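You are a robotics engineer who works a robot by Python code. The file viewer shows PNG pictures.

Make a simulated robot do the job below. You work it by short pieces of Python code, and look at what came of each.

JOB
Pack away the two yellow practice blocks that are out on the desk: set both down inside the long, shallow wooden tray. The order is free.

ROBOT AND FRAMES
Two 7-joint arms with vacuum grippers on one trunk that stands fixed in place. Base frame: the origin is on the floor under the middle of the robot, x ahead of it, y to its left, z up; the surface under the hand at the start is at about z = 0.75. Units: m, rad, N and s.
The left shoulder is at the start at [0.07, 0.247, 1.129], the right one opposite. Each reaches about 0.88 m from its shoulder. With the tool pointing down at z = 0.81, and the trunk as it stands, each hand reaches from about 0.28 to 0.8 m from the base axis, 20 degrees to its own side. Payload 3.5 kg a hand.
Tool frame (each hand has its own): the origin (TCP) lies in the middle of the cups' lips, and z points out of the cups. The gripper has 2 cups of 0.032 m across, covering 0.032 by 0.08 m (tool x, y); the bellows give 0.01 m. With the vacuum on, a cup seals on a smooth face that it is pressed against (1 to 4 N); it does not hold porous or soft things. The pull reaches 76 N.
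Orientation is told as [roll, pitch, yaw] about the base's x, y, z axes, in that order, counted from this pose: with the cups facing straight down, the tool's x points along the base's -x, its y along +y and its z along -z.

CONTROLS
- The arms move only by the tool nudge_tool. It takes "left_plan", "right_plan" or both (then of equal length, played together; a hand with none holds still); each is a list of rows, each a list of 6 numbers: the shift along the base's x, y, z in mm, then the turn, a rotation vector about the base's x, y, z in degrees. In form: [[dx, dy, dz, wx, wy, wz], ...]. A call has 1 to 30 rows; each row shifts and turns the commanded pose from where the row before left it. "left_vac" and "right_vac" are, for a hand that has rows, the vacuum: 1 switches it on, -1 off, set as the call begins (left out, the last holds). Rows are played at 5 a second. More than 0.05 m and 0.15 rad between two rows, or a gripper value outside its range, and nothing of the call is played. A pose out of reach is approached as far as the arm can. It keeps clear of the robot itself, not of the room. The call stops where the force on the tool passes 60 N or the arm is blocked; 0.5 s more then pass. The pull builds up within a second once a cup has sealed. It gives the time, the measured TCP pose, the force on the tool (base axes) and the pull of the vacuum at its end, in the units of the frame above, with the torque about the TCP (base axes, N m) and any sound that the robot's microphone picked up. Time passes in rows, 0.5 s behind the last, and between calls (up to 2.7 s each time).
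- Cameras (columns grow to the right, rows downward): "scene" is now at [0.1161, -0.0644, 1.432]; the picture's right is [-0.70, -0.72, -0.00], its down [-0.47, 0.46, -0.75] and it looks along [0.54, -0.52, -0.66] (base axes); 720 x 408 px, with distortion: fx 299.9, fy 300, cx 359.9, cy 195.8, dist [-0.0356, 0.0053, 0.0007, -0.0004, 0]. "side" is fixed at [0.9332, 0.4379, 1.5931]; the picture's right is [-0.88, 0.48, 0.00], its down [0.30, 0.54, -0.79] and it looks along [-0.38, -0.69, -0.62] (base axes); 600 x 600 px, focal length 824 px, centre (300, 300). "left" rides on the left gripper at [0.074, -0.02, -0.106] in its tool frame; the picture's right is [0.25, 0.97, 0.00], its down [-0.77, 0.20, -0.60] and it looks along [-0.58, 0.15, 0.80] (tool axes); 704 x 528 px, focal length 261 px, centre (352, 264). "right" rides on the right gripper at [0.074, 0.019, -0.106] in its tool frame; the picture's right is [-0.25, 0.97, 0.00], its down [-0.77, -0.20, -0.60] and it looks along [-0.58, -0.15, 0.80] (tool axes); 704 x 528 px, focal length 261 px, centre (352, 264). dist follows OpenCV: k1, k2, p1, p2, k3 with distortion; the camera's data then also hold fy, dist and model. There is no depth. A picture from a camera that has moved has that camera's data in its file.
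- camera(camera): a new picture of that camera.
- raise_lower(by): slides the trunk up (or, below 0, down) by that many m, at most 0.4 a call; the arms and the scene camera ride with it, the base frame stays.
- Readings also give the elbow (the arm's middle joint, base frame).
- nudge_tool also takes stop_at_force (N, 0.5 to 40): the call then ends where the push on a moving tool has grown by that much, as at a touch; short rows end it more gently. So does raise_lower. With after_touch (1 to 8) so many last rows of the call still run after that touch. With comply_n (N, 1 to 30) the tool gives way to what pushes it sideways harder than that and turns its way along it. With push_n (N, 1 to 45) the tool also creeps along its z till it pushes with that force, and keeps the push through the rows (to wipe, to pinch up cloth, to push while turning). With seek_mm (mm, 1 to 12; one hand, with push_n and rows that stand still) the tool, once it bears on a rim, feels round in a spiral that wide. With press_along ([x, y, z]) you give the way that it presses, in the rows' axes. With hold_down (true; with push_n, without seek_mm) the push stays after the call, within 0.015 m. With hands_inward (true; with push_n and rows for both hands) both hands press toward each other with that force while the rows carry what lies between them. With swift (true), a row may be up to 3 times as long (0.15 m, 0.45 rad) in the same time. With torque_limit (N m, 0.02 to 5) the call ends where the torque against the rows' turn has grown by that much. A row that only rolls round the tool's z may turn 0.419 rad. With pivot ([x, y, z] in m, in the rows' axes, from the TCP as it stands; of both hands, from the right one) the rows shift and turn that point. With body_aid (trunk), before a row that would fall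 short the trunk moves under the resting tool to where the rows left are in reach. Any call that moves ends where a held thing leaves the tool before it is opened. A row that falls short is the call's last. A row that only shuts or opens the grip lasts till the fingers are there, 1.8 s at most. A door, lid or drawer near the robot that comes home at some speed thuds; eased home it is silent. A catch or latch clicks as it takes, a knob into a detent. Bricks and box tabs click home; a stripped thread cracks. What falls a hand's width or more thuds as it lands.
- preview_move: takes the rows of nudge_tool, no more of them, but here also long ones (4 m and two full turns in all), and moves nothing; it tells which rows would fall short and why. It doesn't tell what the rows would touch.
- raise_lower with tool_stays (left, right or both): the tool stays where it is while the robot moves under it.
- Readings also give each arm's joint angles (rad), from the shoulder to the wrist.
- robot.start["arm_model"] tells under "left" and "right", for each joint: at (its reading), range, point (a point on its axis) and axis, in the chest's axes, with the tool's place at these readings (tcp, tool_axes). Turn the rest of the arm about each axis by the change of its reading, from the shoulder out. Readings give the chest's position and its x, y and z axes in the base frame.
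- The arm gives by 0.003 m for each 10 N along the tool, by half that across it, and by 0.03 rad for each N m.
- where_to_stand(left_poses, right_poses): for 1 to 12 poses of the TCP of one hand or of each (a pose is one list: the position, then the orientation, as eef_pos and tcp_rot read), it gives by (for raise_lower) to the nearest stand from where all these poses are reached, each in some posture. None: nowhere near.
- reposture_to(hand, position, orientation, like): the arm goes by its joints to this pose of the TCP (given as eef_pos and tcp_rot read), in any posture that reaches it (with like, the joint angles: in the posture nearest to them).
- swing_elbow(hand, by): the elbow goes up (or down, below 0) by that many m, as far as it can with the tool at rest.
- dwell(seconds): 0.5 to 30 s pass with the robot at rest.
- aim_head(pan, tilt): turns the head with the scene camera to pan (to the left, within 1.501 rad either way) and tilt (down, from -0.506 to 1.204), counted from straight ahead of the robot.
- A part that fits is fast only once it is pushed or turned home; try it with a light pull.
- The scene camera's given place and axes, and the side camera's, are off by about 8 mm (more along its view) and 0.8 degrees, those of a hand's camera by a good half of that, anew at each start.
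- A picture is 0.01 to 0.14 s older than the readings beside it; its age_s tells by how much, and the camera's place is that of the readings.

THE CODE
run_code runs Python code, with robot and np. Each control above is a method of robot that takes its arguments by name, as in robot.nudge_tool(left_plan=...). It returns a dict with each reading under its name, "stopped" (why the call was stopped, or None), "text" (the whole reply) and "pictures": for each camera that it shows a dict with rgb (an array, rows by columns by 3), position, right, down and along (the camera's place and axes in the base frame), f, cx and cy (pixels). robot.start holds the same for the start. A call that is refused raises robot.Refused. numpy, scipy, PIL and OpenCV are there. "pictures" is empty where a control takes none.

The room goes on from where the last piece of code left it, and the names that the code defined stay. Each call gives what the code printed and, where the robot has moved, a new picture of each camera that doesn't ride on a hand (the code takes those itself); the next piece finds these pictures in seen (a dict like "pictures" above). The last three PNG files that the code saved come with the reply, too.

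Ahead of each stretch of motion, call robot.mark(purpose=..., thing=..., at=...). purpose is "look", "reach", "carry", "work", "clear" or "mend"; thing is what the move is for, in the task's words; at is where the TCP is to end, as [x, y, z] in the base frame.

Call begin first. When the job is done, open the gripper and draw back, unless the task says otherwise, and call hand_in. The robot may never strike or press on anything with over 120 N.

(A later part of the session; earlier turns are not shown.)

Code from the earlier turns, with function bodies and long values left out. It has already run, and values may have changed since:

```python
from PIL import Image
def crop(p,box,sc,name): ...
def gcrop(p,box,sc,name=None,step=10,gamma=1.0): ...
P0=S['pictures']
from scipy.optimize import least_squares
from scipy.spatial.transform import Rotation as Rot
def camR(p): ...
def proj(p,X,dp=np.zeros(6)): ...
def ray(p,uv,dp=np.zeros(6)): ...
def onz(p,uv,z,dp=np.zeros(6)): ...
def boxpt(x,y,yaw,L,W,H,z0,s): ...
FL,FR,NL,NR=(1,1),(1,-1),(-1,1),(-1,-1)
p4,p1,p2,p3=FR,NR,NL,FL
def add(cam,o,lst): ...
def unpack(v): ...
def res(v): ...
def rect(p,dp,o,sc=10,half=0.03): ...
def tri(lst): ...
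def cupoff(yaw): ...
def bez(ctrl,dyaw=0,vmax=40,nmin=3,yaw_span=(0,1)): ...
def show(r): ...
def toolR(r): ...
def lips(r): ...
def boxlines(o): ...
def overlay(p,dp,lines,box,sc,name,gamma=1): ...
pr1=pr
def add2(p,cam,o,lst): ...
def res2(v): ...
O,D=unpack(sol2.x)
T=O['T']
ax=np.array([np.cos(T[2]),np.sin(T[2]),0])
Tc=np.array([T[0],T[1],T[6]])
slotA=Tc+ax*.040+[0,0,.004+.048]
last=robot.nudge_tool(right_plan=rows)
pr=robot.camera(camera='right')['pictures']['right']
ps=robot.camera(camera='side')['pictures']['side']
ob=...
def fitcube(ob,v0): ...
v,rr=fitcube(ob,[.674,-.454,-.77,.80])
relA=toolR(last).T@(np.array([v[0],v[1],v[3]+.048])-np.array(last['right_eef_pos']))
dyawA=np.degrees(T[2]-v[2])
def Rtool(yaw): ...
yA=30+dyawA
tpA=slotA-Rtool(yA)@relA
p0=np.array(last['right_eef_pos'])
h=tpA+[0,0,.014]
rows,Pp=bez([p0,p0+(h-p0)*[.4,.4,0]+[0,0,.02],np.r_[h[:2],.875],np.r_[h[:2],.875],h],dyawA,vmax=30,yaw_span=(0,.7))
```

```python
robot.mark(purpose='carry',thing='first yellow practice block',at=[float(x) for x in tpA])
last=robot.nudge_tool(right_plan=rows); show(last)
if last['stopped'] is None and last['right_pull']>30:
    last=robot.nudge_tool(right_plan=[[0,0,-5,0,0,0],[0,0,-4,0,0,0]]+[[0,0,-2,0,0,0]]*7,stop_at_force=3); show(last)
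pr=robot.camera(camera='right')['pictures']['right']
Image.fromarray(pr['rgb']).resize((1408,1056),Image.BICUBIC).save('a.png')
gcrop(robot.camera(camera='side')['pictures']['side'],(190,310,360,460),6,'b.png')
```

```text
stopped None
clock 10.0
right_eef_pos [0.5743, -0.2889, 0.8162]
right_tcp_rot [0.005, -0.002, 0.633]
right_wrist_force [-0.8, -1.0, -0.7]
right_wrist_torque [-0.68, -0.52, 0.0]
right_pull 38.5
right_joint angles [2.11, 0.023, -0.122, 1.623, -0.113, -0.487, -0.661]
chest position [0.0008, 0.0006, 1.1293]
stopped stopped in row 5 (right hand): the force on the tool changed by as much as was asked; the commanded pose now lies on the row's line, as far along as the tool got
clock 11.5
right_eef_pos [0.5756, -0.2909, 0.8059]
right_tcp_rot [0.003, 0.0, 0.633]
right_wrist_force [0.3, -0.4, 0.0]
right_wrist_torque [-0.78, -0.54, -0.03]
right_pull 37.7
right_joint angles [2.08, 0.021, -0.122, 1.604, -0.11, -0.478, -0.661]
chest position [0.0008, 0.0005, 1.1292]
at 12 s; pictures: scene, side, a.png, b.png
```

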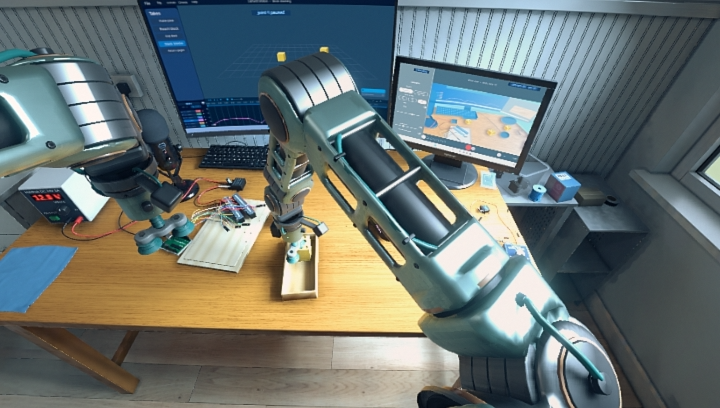

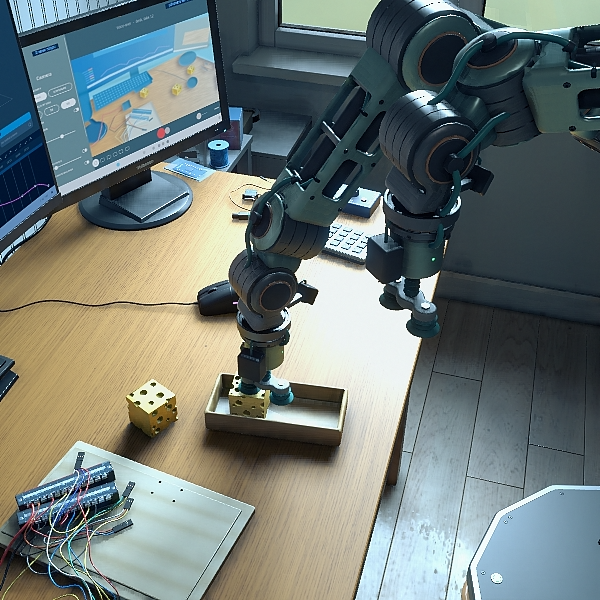

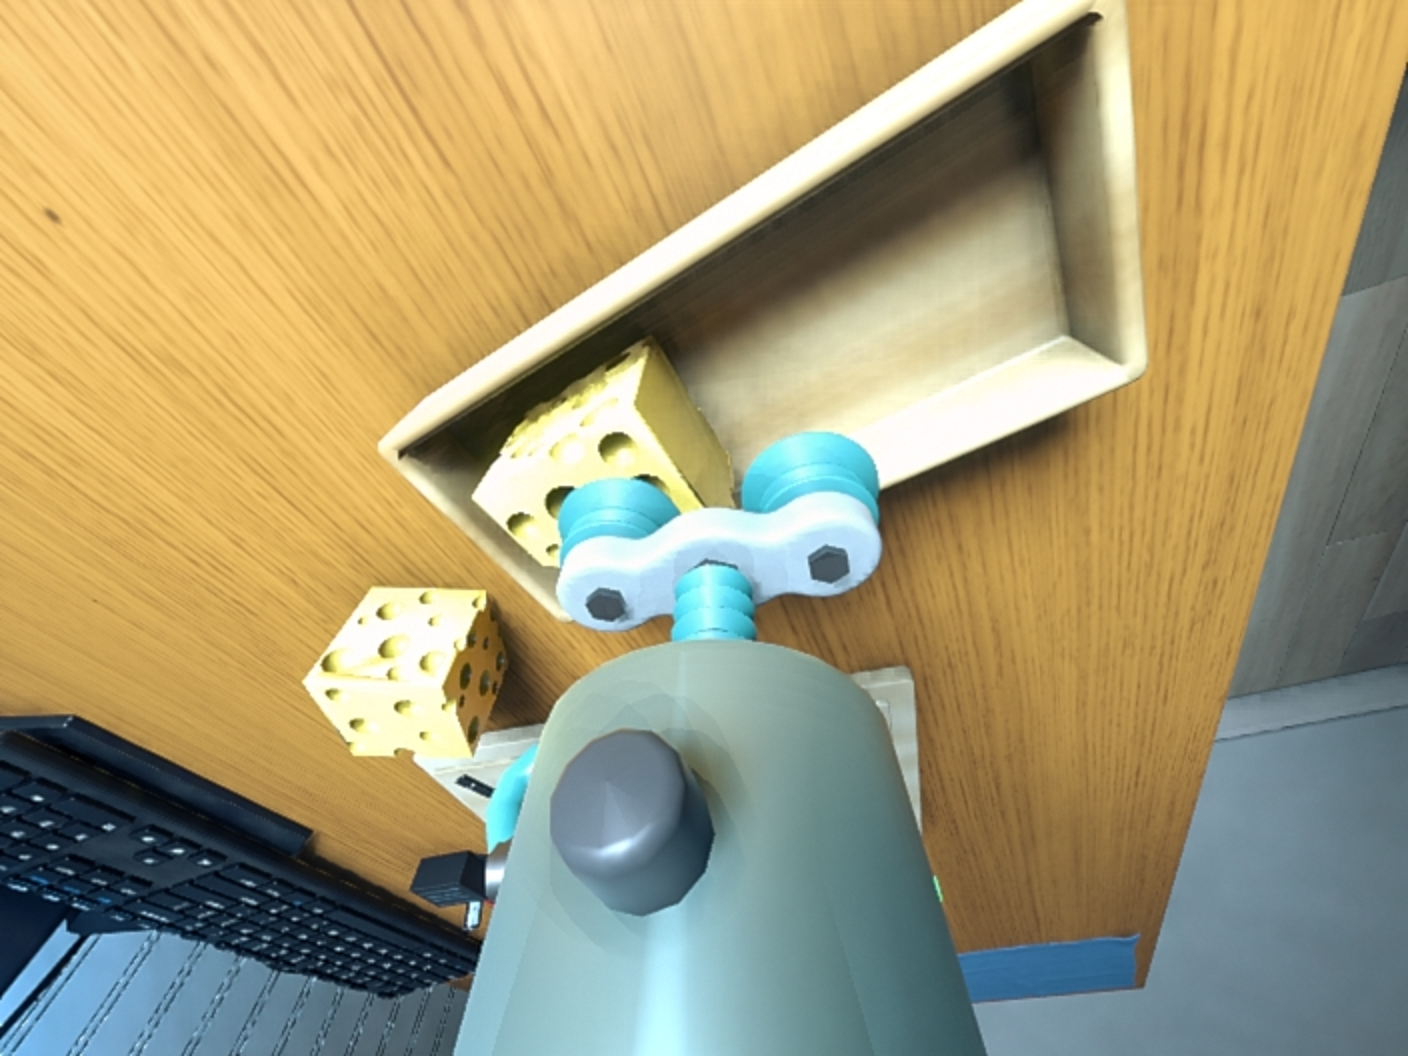

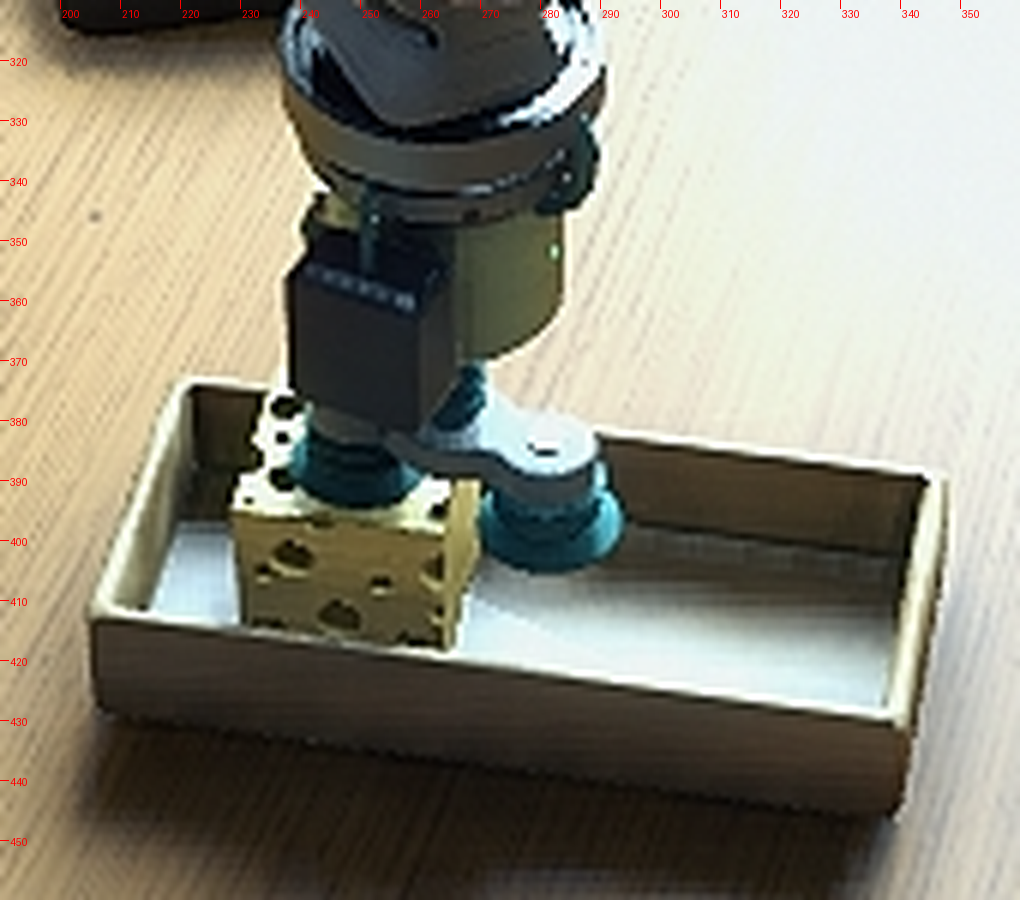

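```python
top=onz(pr,(1122/2,366/2),T[6]+T[5],D['right']); print('inner top NL',top,(top-Tc)@ax,(top-Tc)@np.array([-ax[1],ax[0],0]))
for z in [.752,.754,.756,.758,.760]:
    q=onz(pr,(533,168),z,D['right']); print(z,(q-Tc)@ax,(q-Tc)@np.array([-ax[1],ax[0],0]))
print(tri([(pr,(533,168),D['right']),(P0['right'],(470+892/6,140+233/6),D['right'])]))
print(tri([(pr1,(240+1392/5,110+500/5),D['right']),(P0['right'],(470+280/6,140+798/6),D['right'])]))
gcrop(pr,(230,140,400,280),7,'a.png',gamma=.8)
```

```text
inner top NL [ 0.5125 -0.2029  0.7809] -0.08980443791165597 0.03713907732065137
0.752 -0.09108035396477412 0.03953302053350868
0.754 -0.09020861420954827 0.03832341619430003
0.756 -0.08933687445432241 0.0371138118550914
0.758 -0.08846513469909657 0.035904207515882774
0.76 -0.08759339494387078 0.03469460317667404
[ 0.5128 -0.2044  0.7572]
[ 0.6442 -0.3183  0.7626]
at 12 s; pictures: a.png
```

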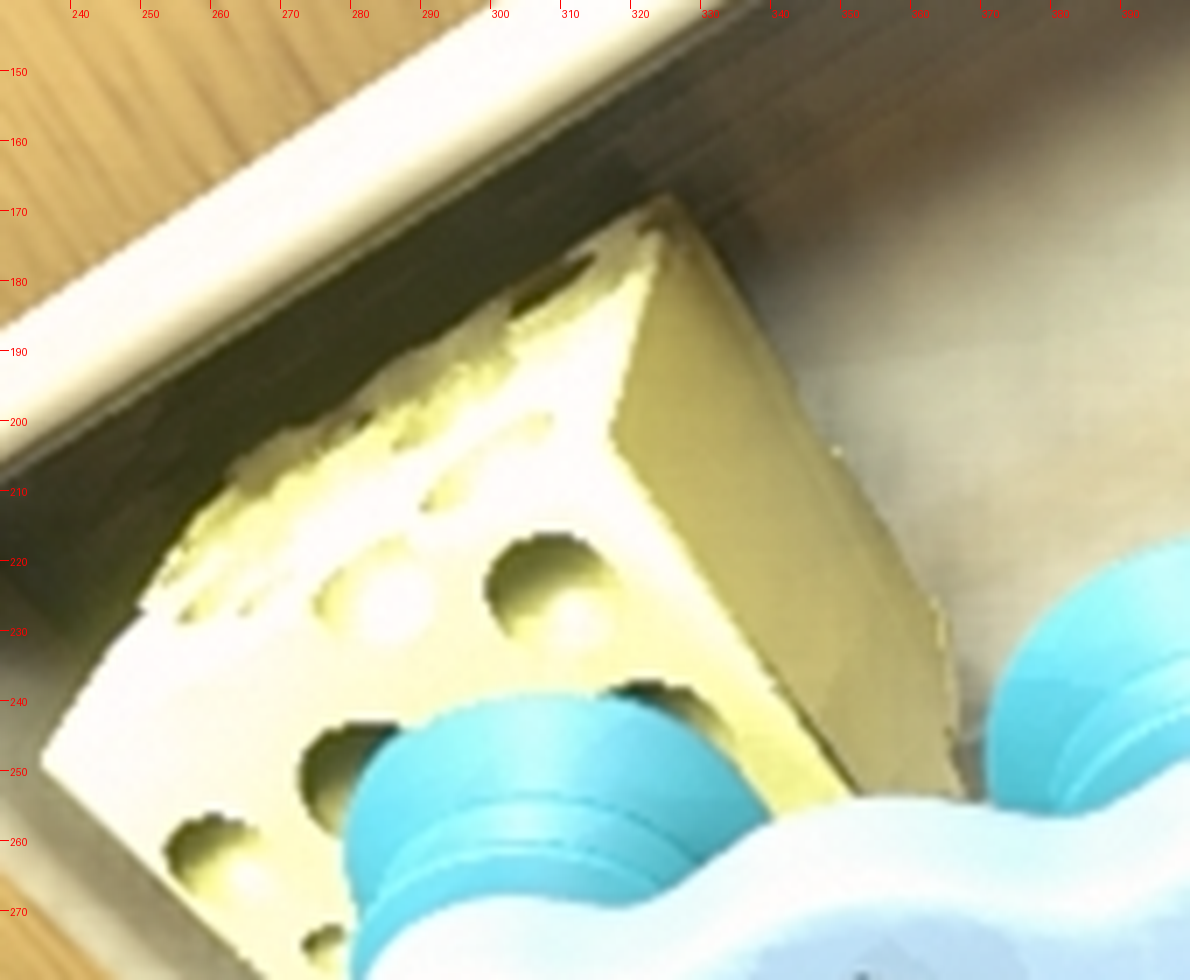

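```python
p0=np.array(last['right_eef_pos'])
robot.mark(purpose='clear',thing='first yellow practice block',at=[float(x) for x in p0+[0,0,.012]])
last=robot.nudge_tool(right_plan=[[0,0,0,0,0,0],[0,0,0,0,0,0],[0,0,0,0,0,0],[0,0,4,0,0,0],[0,0,8,0,0,0]],right_vac=-1); show(last)
if last['right_pull']<3:
    pB=np.array([*O['B'][:2],O['B'][6]+O['B'][5]]); tB=pB-cupoff(yA)
    p0=np.array(last['right_eef_pos']); h=tB+[0,0,.025]
    rows,Pp=bez([p0,p0+[0,0,.04],h+[0,0,.04],h],0,vmax=32)
    print(Pp)
    robot.mark(purpose='reach',thing='second yellow practice block',at=[float(x) for x in tB])
    last=robot.nudge_tool(right_plan=rows); show(last)
pr=robot.camera(camera='right')['pictures']['right']; ps=robot.camera(camera='side')['pictures']['side']
L=sum([boxlines(O[k]) for k in 'BT'],[])+lips(last)
overlay(pr,D['right'],L,(200,130,520,370),4,'a.png',1.6)
overlay(ps,D['side'],L,(110,330,360,460),5,'b.png')
```

```text
stopped None
clock 13.3
right_eef_pos [0.5737, -0.2895, 0.8189]
right_tcp_rot [0.001, 0.0, 0.633]
right_wrist_force [0.3, -0.1, 0.9]
right_wrist_torque [0.0, 0.01, 0.01]
right_pull 0.1
right_joint angles [2.114, 0.019, -0.124, 1.625, -0.112, -0.489, -0.661]
chest position [0.0006, 0.0005, 1.1293]
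[[ 0.5737 -0.2895  0.8189]
 [ 0.575  -0.2901  0.8258]
 [ 0.5871 -0.2951  0.8386]
 [ 0.6098 -0.3047  0.8475]
 [ 0.6373 -0.3163  0.8512]
 [ 0.665  -0.328   0.8497]
 [ 0.6883 -0.3378  0.8426]
 [ 0.7008 -0.3431  0.8304]
 [ 0.7022 -0.3437  0.8236]]
stopped None
clock 15.3
right_eef_pos [0.7036, -0.3451, 0.8209]
right_tcp_rot [0.003, 0.002, 0.633]
right_wrist_force [0.5, -0.4, -0.1]
right_wrist_torque [0.0, 0.0, -0.01]
right_pull 0.0
right_joint angles [1.813, 0.133, -0.117, 0.874, -0.14, -0.937, -0.677]
chest position [0.0009, 0.0005, 1.1293]
at 15 s; pictures: scene, side, a.png, b.png
```

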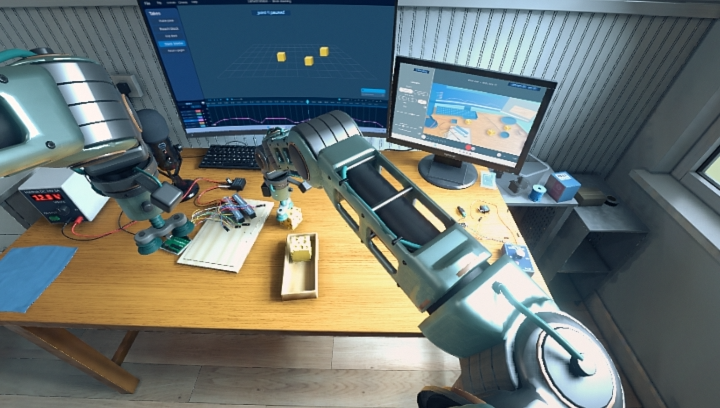

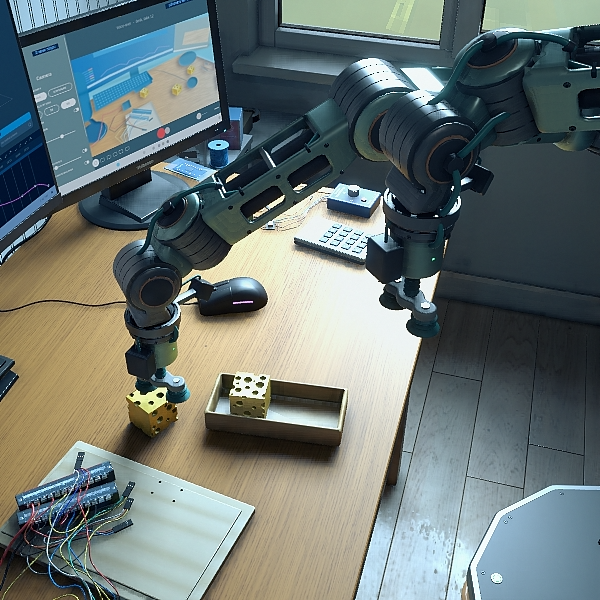

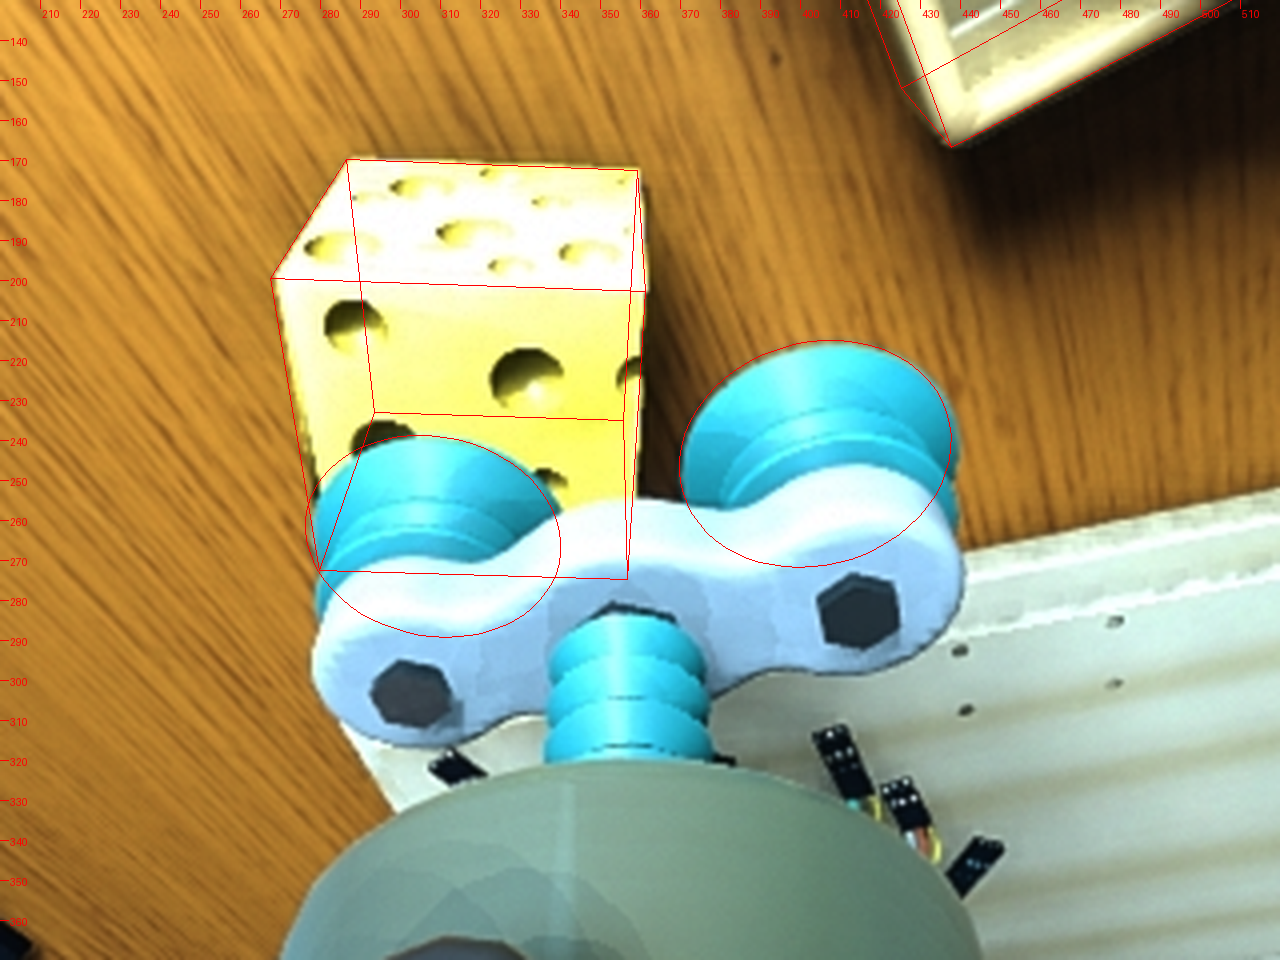

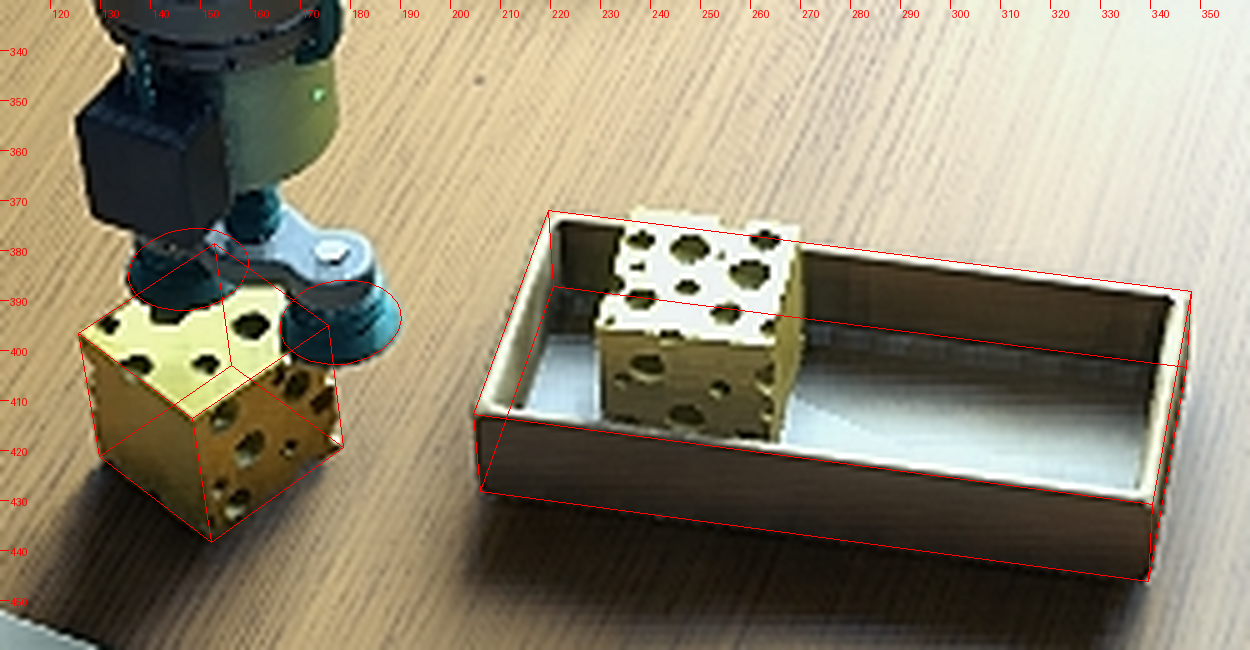

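```python
robot.mark(purpose='reach',thing='second yellow practice block',at=[float(x) for x in tB])
rows=[[-.5,.5,-9,0,0,0],[-.5,.5,-9,0,0,0]]+[[0,0,-2.5,0,0,0]]*6
last=robot.nudge_tool(right_plan=rows,right_vac=1,stop_at_force=4); show(last)
pr=robot.camera(camera='right')['pictures']['right']
gcrop(pr,(200,130,520,370),4,'a.png',gamma=1.5)
```

```text
stopped stopped in row 7 (right hand): the force on the tool changed by as much as was asked; the commanded pose now lies on the row's line, as far along as the tool got
clock 17.4
right_eef_pos [0.7033, -0.3441, 0.7987]
right_tcp_rot [-0.037, 0.003, 0.637]
right_wrist_force [-0.4, 0.5, 0.4]
right_wrist_torque [-0.69, -0.57, 0.04]
right_pull 38.1
right_joint angles [1.775, 0.11, -0.133, 0.874, -0.124, -0.874, -0.672]
chest position [0.0007, 0.0006, 1.1292]
at 17 s; pictures: scene, side, a.png
```

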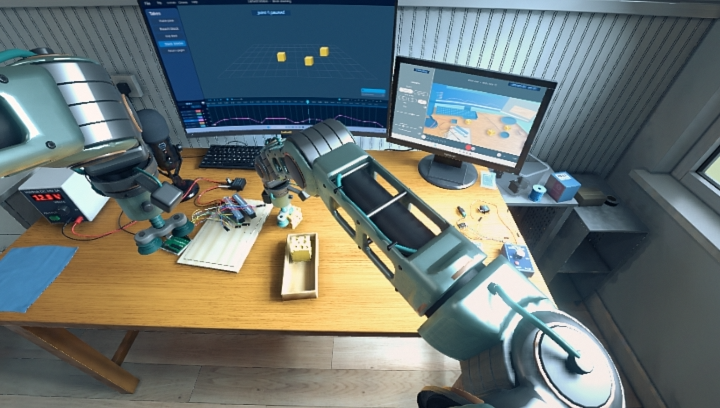

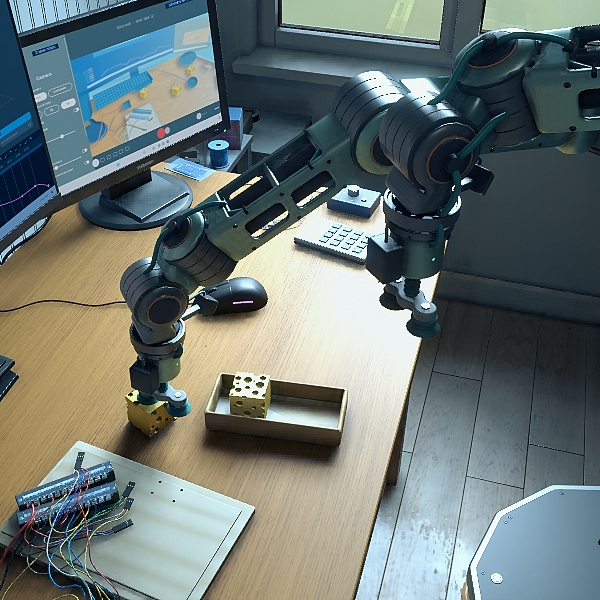

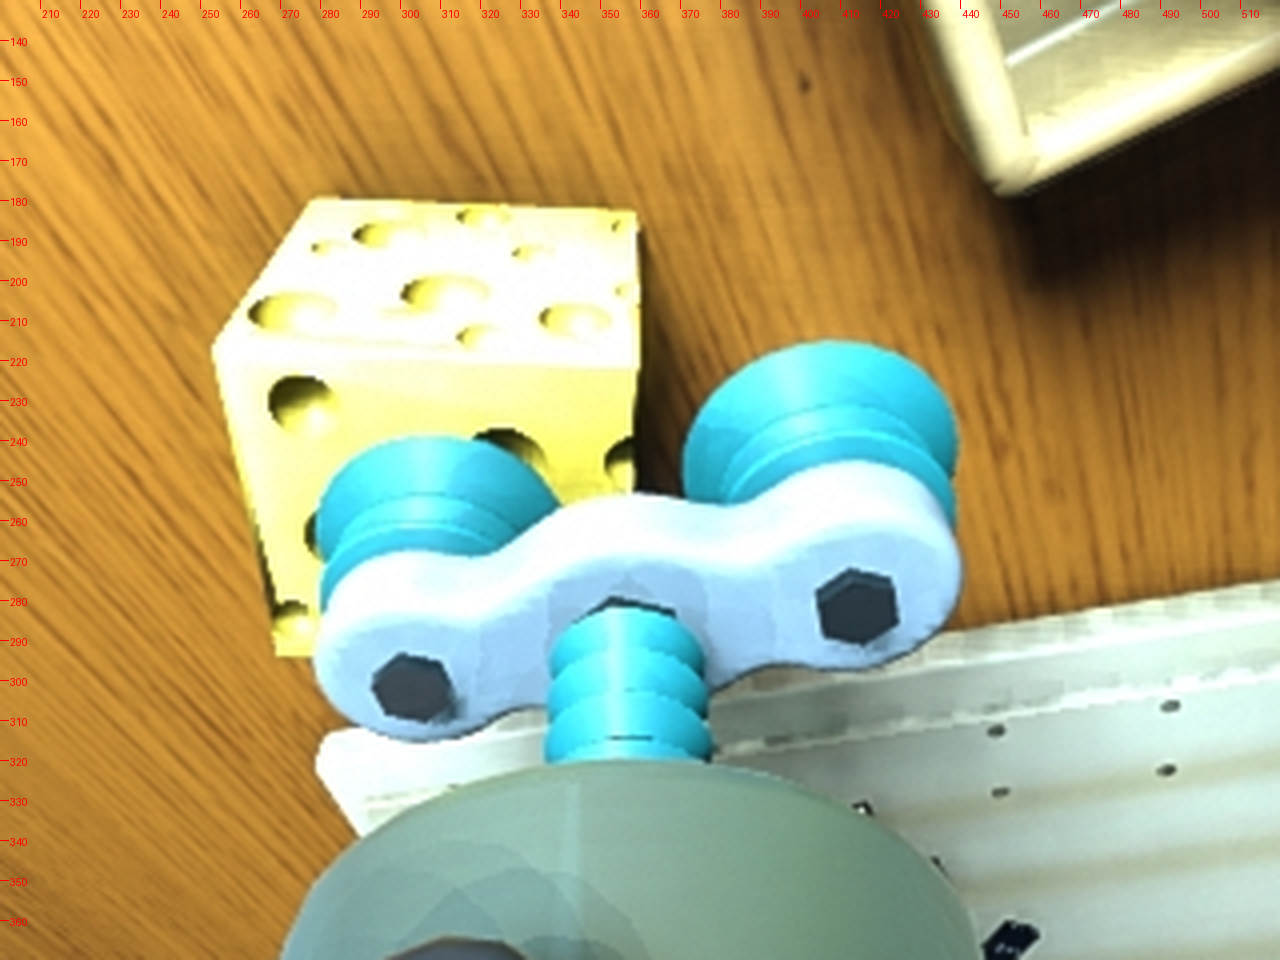

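```python
Rt=toolR(last); pt=np.array(last['right_eef_pos']); Fz=np.diag([-1,1,-1.])
obB=[((*p1,0),(200+311/4,130+197/4)),((*p2,0),(200+638/4,130+212/4)),((*p1,1),(200+211/4,130+350/4)),((*p2,1),(200+640/4,130+367/4)),((*p4,1),(200+277/4,130+656/4))]
f=lambda v: np.concatenate([proj(pr,pt+Rt@Fz@boxpt(v[0],v[1],v[2],.048,.048,.048,v[3]-.048,s),D['right'])[0]-uv for s,uv in obB])
s=least_squares(f,[0,-.024,-.3,0]); print(s.x,np.degrees(s.x[2]),s.fun)
relB=Fz@np.array([s.x[0],s.x[1],s.x[3]]); yB=np.degrees(T[2])+90-np.degrees(s.x[2]); print(yB)
slotB=Tc-ax*.040+[0,0,.0069+.048]
tpB=slotB-Rtool(yB)@relB; print(tpB)
p0=np.array([.7022,-.3442,.7987]); h=tpB+[0,0,.012]
top=.915
rows,Pp=bez([p0,np.r_[p0[:2],top-.02],np.r_[p0[:2],top],np.r_[h[:2],top],np.r_[h[:2],top],np.r_[h[:2],top-.03],h],yB-yA,vmax=30,yaw_span=(.12,.72))
Y=yA+np.r_[0,np.cumsum([r[5] for r in rows])]
for q,y in zip(Pp,Y):
    c=q+Rtool(y)@relB-Tc
    print('along %.3f lat %.3f bottom z %.3f yaw %.1f'%(c@ax,c@np.array([-ax[1],ax[0],0]),q[2]-.0485,y))
print(robot.preview_move(right_plan=rows)['text'])
```

```text
[-0.0004 -0.0236 -0.3048  0.0001] -17.462253401998865 [ 0.1241  0.1842 -0.7971  0.0828  0.3414 -0.4673  0.3093 -0.2319 -0.181   0.6201]
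68.72499052951348
[ 0.5062 -0.2542  0.8053]
along 0.169 lat 0.039 bottom z 0.750 yaw 36.2
along 0.169 lat 0.039 bottom z 0.753 yaw 36.2
along 0.169 lat 0.039 bottom z 0.762 yaw 36.2
along 0.169 lat 0.039 bottom z 0.776 yaw 36.7
along 0.167 lat 0.040 bottom z 0.794 yaw 38.7
along 0.160 lat 0.039 bottom z 0.815 yaw 41.8
along 0.143 lat 0.036 bottom z 0.833 yaw 45.6
along 0.120 lat 0.032 bottom z 0.845 yaw 49.9
along 0.094 lat 0.027 bottom z 0.853 yaw 54.4
along 0.065 lat 0.022 bottom z 0.857 yaw 58.8
along 0.037 lat 0.017 bottom z 0.858 yaw 62.7
along 0.009 lat 0.011 bottom z 0.857 yaw 65.9
along -0.017 lat 0.006 bottom z 0.851 yaw 68.0
along -0.034 lat 0.001 bottom z 0.834 yaw 68.7
along -0.039 lat 0.000 bottom z 0.813 yaw 68.7
along -0.040 lat 0.000 bottom z 0.795 yaw 68.7
along -0.040 lat 0.000 bottom z 0.781 yaw 68.7
along -0.040 lat 0.000 bottom z 0.772 yaw 68.7
along -0.040 lat 0.000 bottom z 0.769 yaw 68.7
every row is in reach
at 17 s; pictures: scene, side
```

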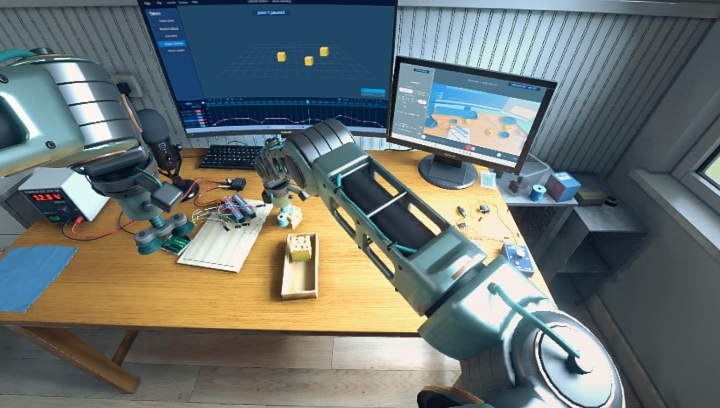

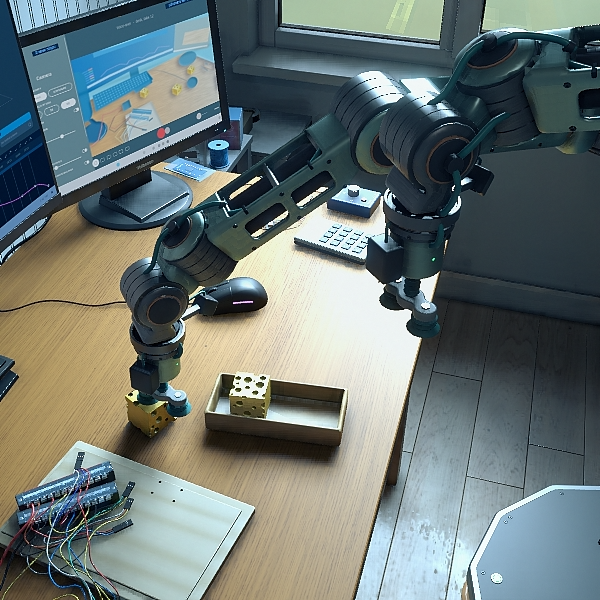

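```python
top=.897
rows,Pp=bez([p0,np.r_[p0[:2],top-.02],np.r_[p0[:2],top],np.r_[h[:2],top],np.r_[h[:2],top],np.r_[h[:2],top-.02],h],yB-yA,vmax=30,yaw_span=(.12,.72))
robot.mark(purpose='carry',thing='second yellow practice block',at=[float(x) for x in tpB])
last=robot.nudge_tool(right_plan=rows); show(last)
if last['stopped'] is None and last['right_pull']>30:
    last=robot.nudge_tool(right_plan=[[0,0,-4,0,0,0],[0,0,-4,0,0,0]]+[[0,0,-2,0,0,0]]*6,stop_at_force=3); show(last)
pr=robot.camera(camera='right')['pictures']['right']
Image.fromarray(pr['rgb']).resize((1408,1056),Image.BICUBIC).save('a.png')
gcrop(robot.camera(camera='side')['pictures']['side'],(190,310,380,460),6,'b.png')
```

```text
stopped None
clock 21.1
right_eef_pos [0.5066, -0.2546, 0.8158]
right_tcp_rot [-0.004, 0.001, 1.201]
right_wrist_force [0.6, -0.5, 0.7]
right_wrist_torque [-0.32, -0.83, 0.02]
right_pull 37.5
right_joint angles [2.183, -0.173, -0.222, 1.897, -0.29, -0.288, -1.105]
chest position [0.0009, 0.0005, 1.1293]
stopped stopped in row 6 (right hand): the force on the tool changed by as much as was asked; the commanded pose now lies on the row's line, as far along as the tool got
clock 22.9
right_eef_pos [0.5055, -0.2543, 0.805]
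right_tcp_rot [-0.005, 0.001, 1.201]
right_wrist_force [0.5, 0.4, 0.4]
right_wrist_torque [-0.32, -0.82, 0.01]
right_pull 38.0
right_joint angles [2.152, -0.169, -0.22, 1.883, -0.286, -0.269, -1.105]
chest position [0.0008, 0.0006, 1.1292]
at 23 s; pictures: scene, side, a.png, b.png
```

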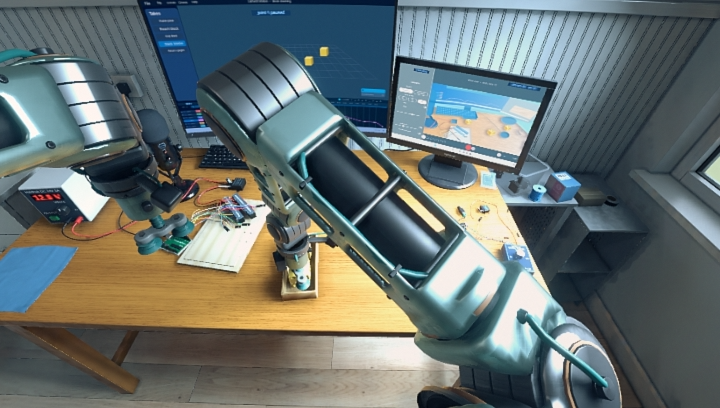

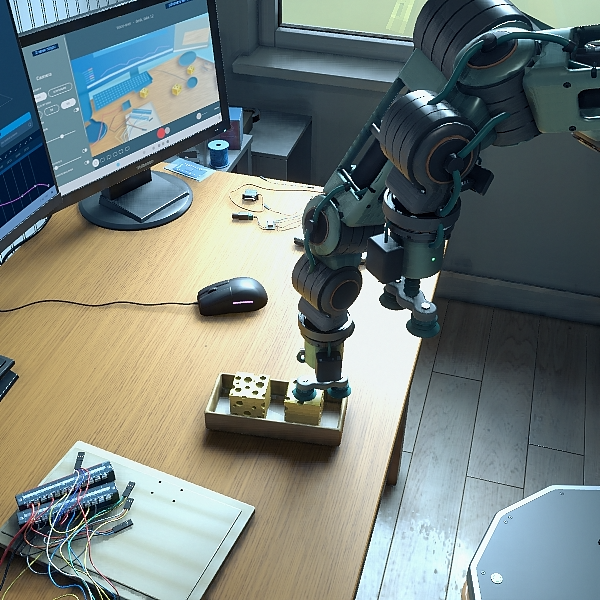

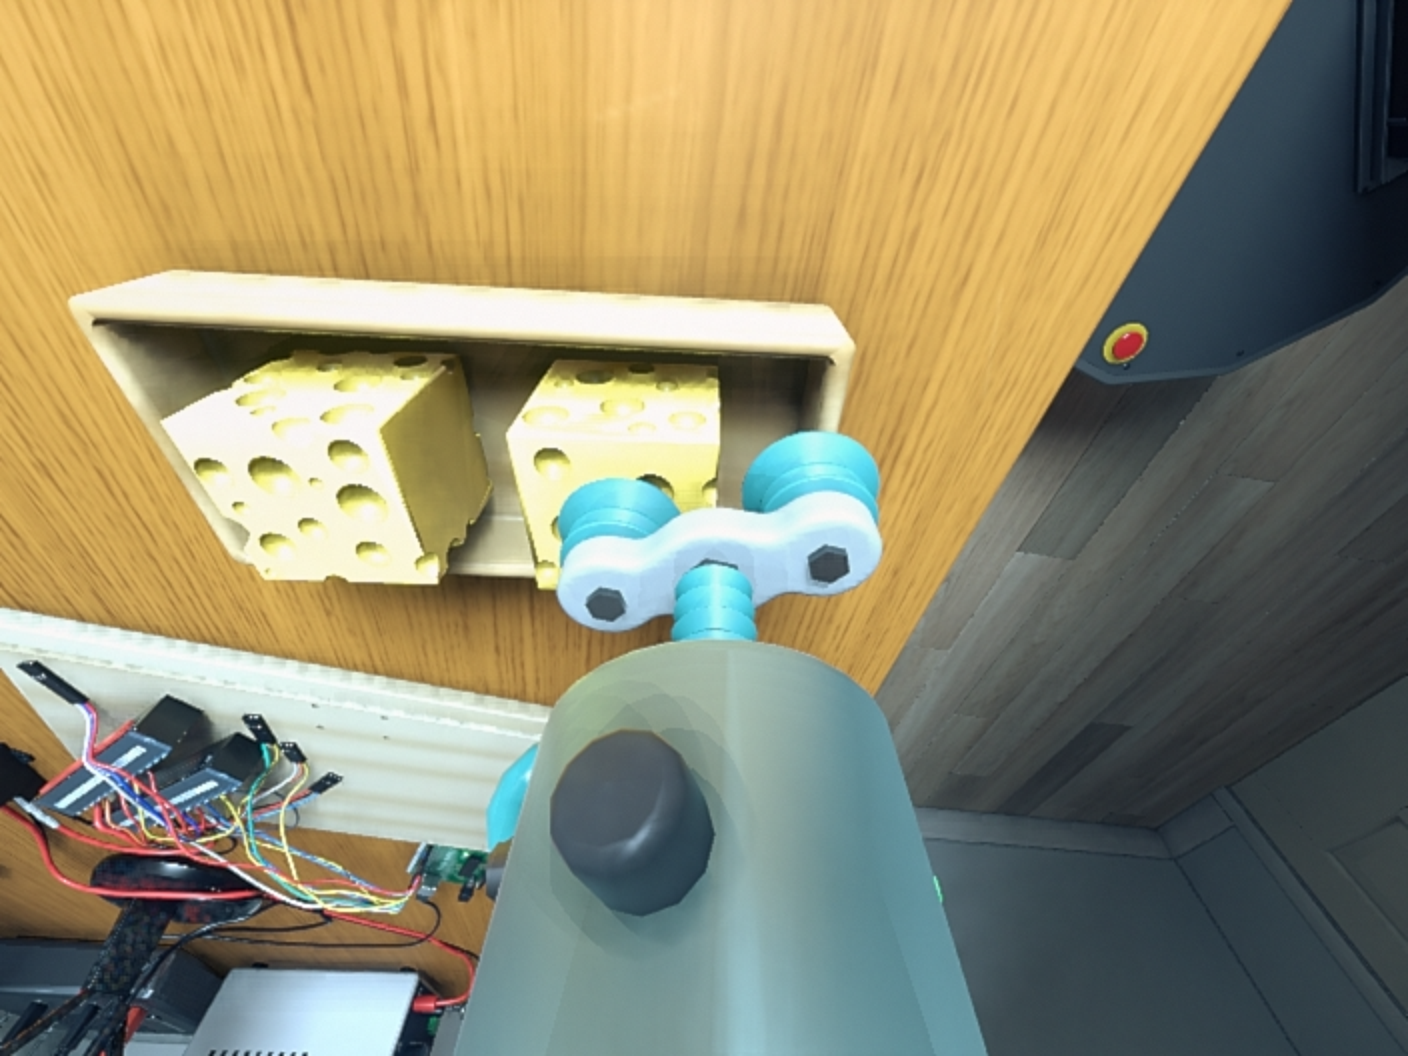

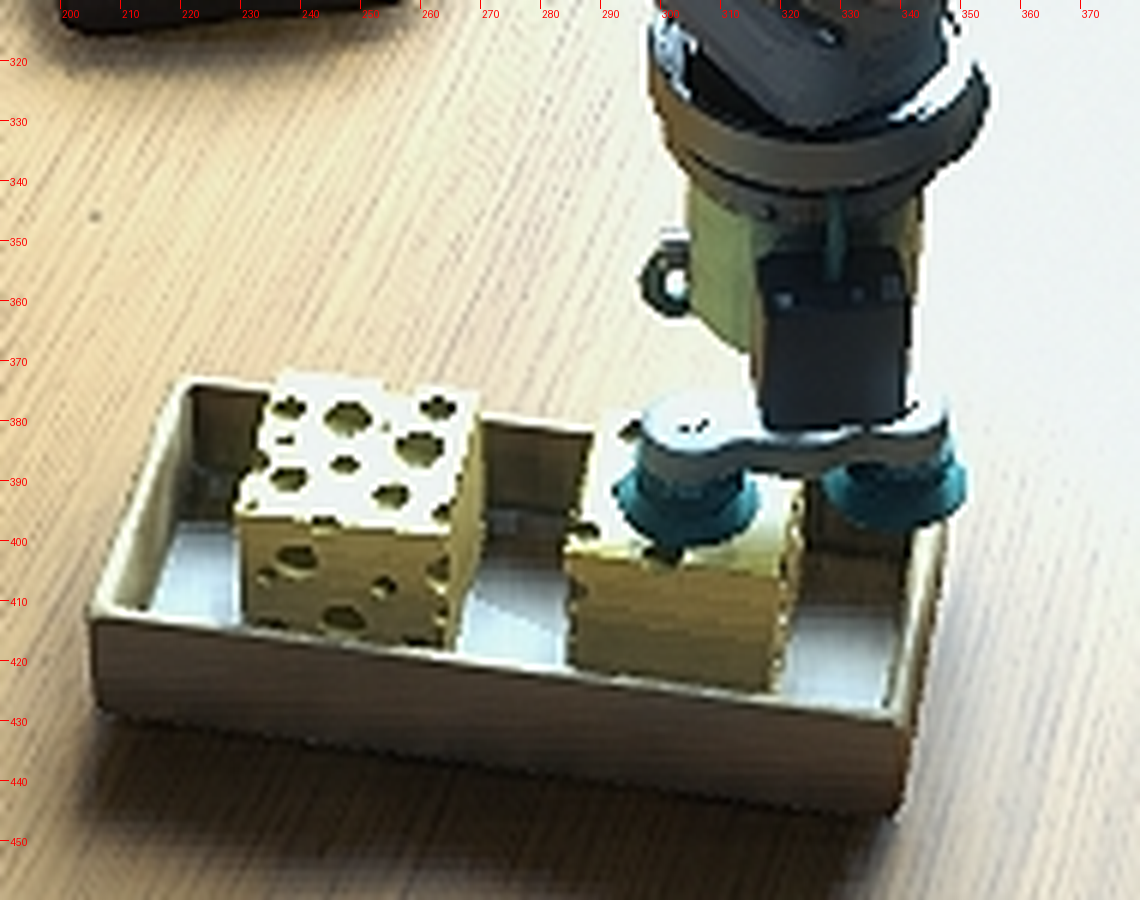

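```python
p0=np.array(last['right_eef_pos']); e=p0+[-.03,-.06,.13]
robot.mark(purpose='clear',thing='second yellow practice block',at=[float(x) for x in e])
last=robot.nudge_tool(right_plan=[[0,0,0,0,0,0]]*3+[[0,0,4,0,0,0],[0,0,8,0,0,0]],right_vac=-1); show(last)
if last['right_pull']<3:
    p0=np.array(last['right_eef_pos'])
    rows,Pp=bez([p0,p0+[0,0,.07],e],0,vmax=32)
    last=robot.nudge_tool(right_plan=rows); show(last)
pr=robot.camera(camera='right')['pictures']['right']; ps=robot.camera(camera='side')['pictures']['side']
Image.fromarray(pr['rgb']).resize((1408,1056),Image.BICUBIC).save('a.png')
overlay(ps,D['side'],boxlines(O['T']),(190,340,380,460),6,'b.png')
```

```text
stopped None
clock 24.6
right_eef_pos [0.5054, -0.2548, 0.8164]
right_tcp_rot [0.003, -0.003, 1.201]
right_wrist_force [-0.9, 0.8, 0.1]
right_wrist_torque [0.0, -0.02, 0.0]
right_pull 0.0
right_joint angles [2.18, -0.164, -0.223, 1.892, -0.293, -0.293, -1.11]
chest position [0.0008, 0.0006, 1.1292]
stopped None
clock 26.3
right_eef_pos [0.476, -0.3127, 0.9348]
right_tcp_rot [0.002, -0.005, 1.202]
right_wrist_force [-0.3, -0.8, -0.7]
right_wrist_torque [0.0, -0.02, 0.01]
right_pull 0.1
right_joint angles [2.489, -0.113, -0.36, 2.047, -0.349, -0.476, -1.265]
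chest position [0.0008, 0.0005, 1.1292]
at 26 s; pictures: scene, side, a.png, b.png
```

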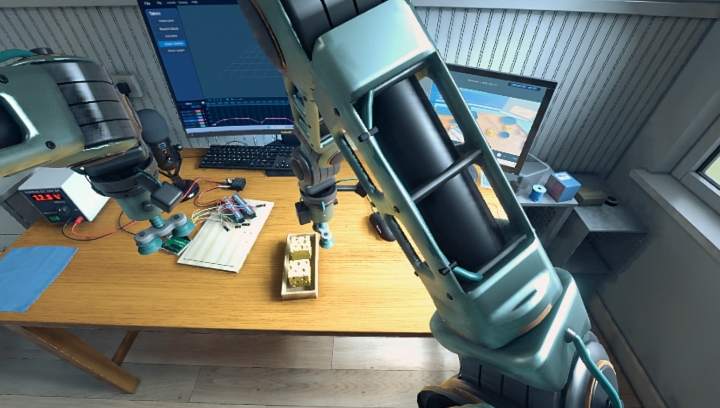

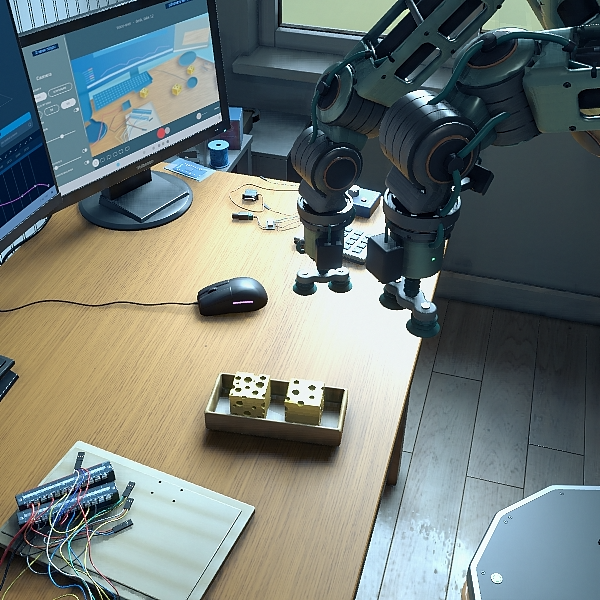

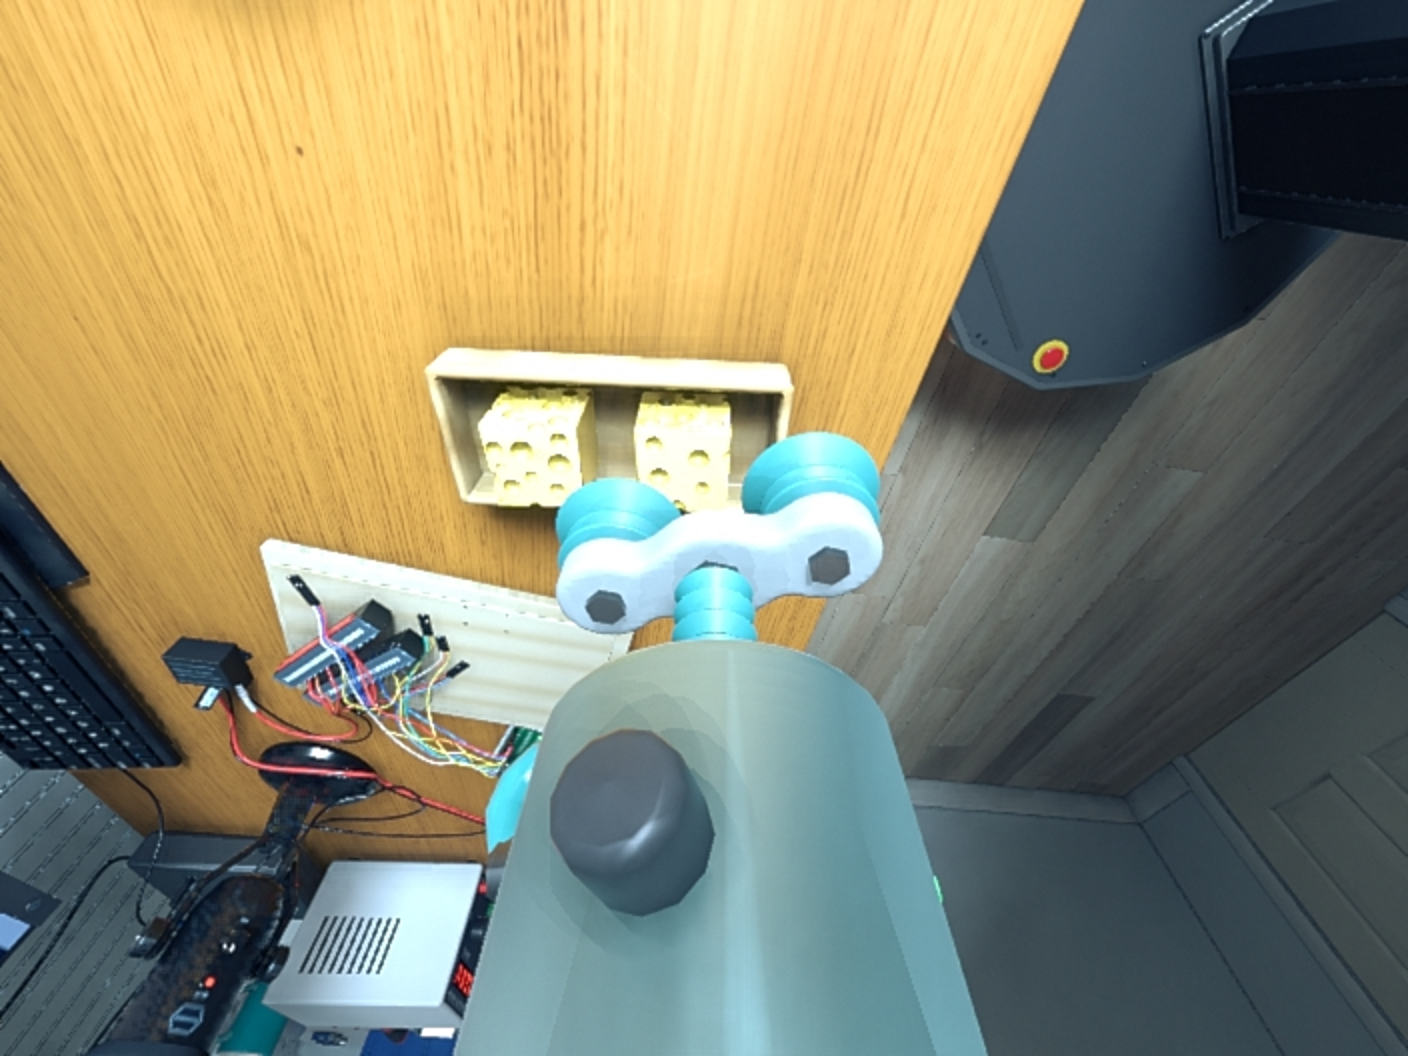

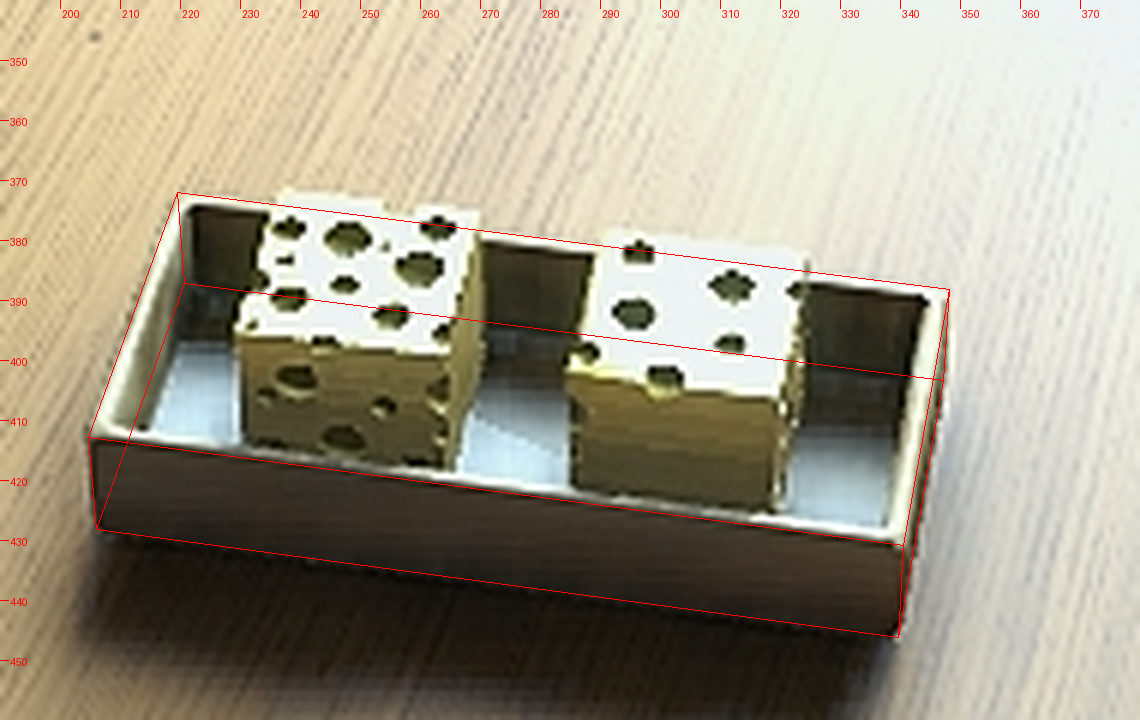

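Request:
hand_in()

```text
Handed in.
```

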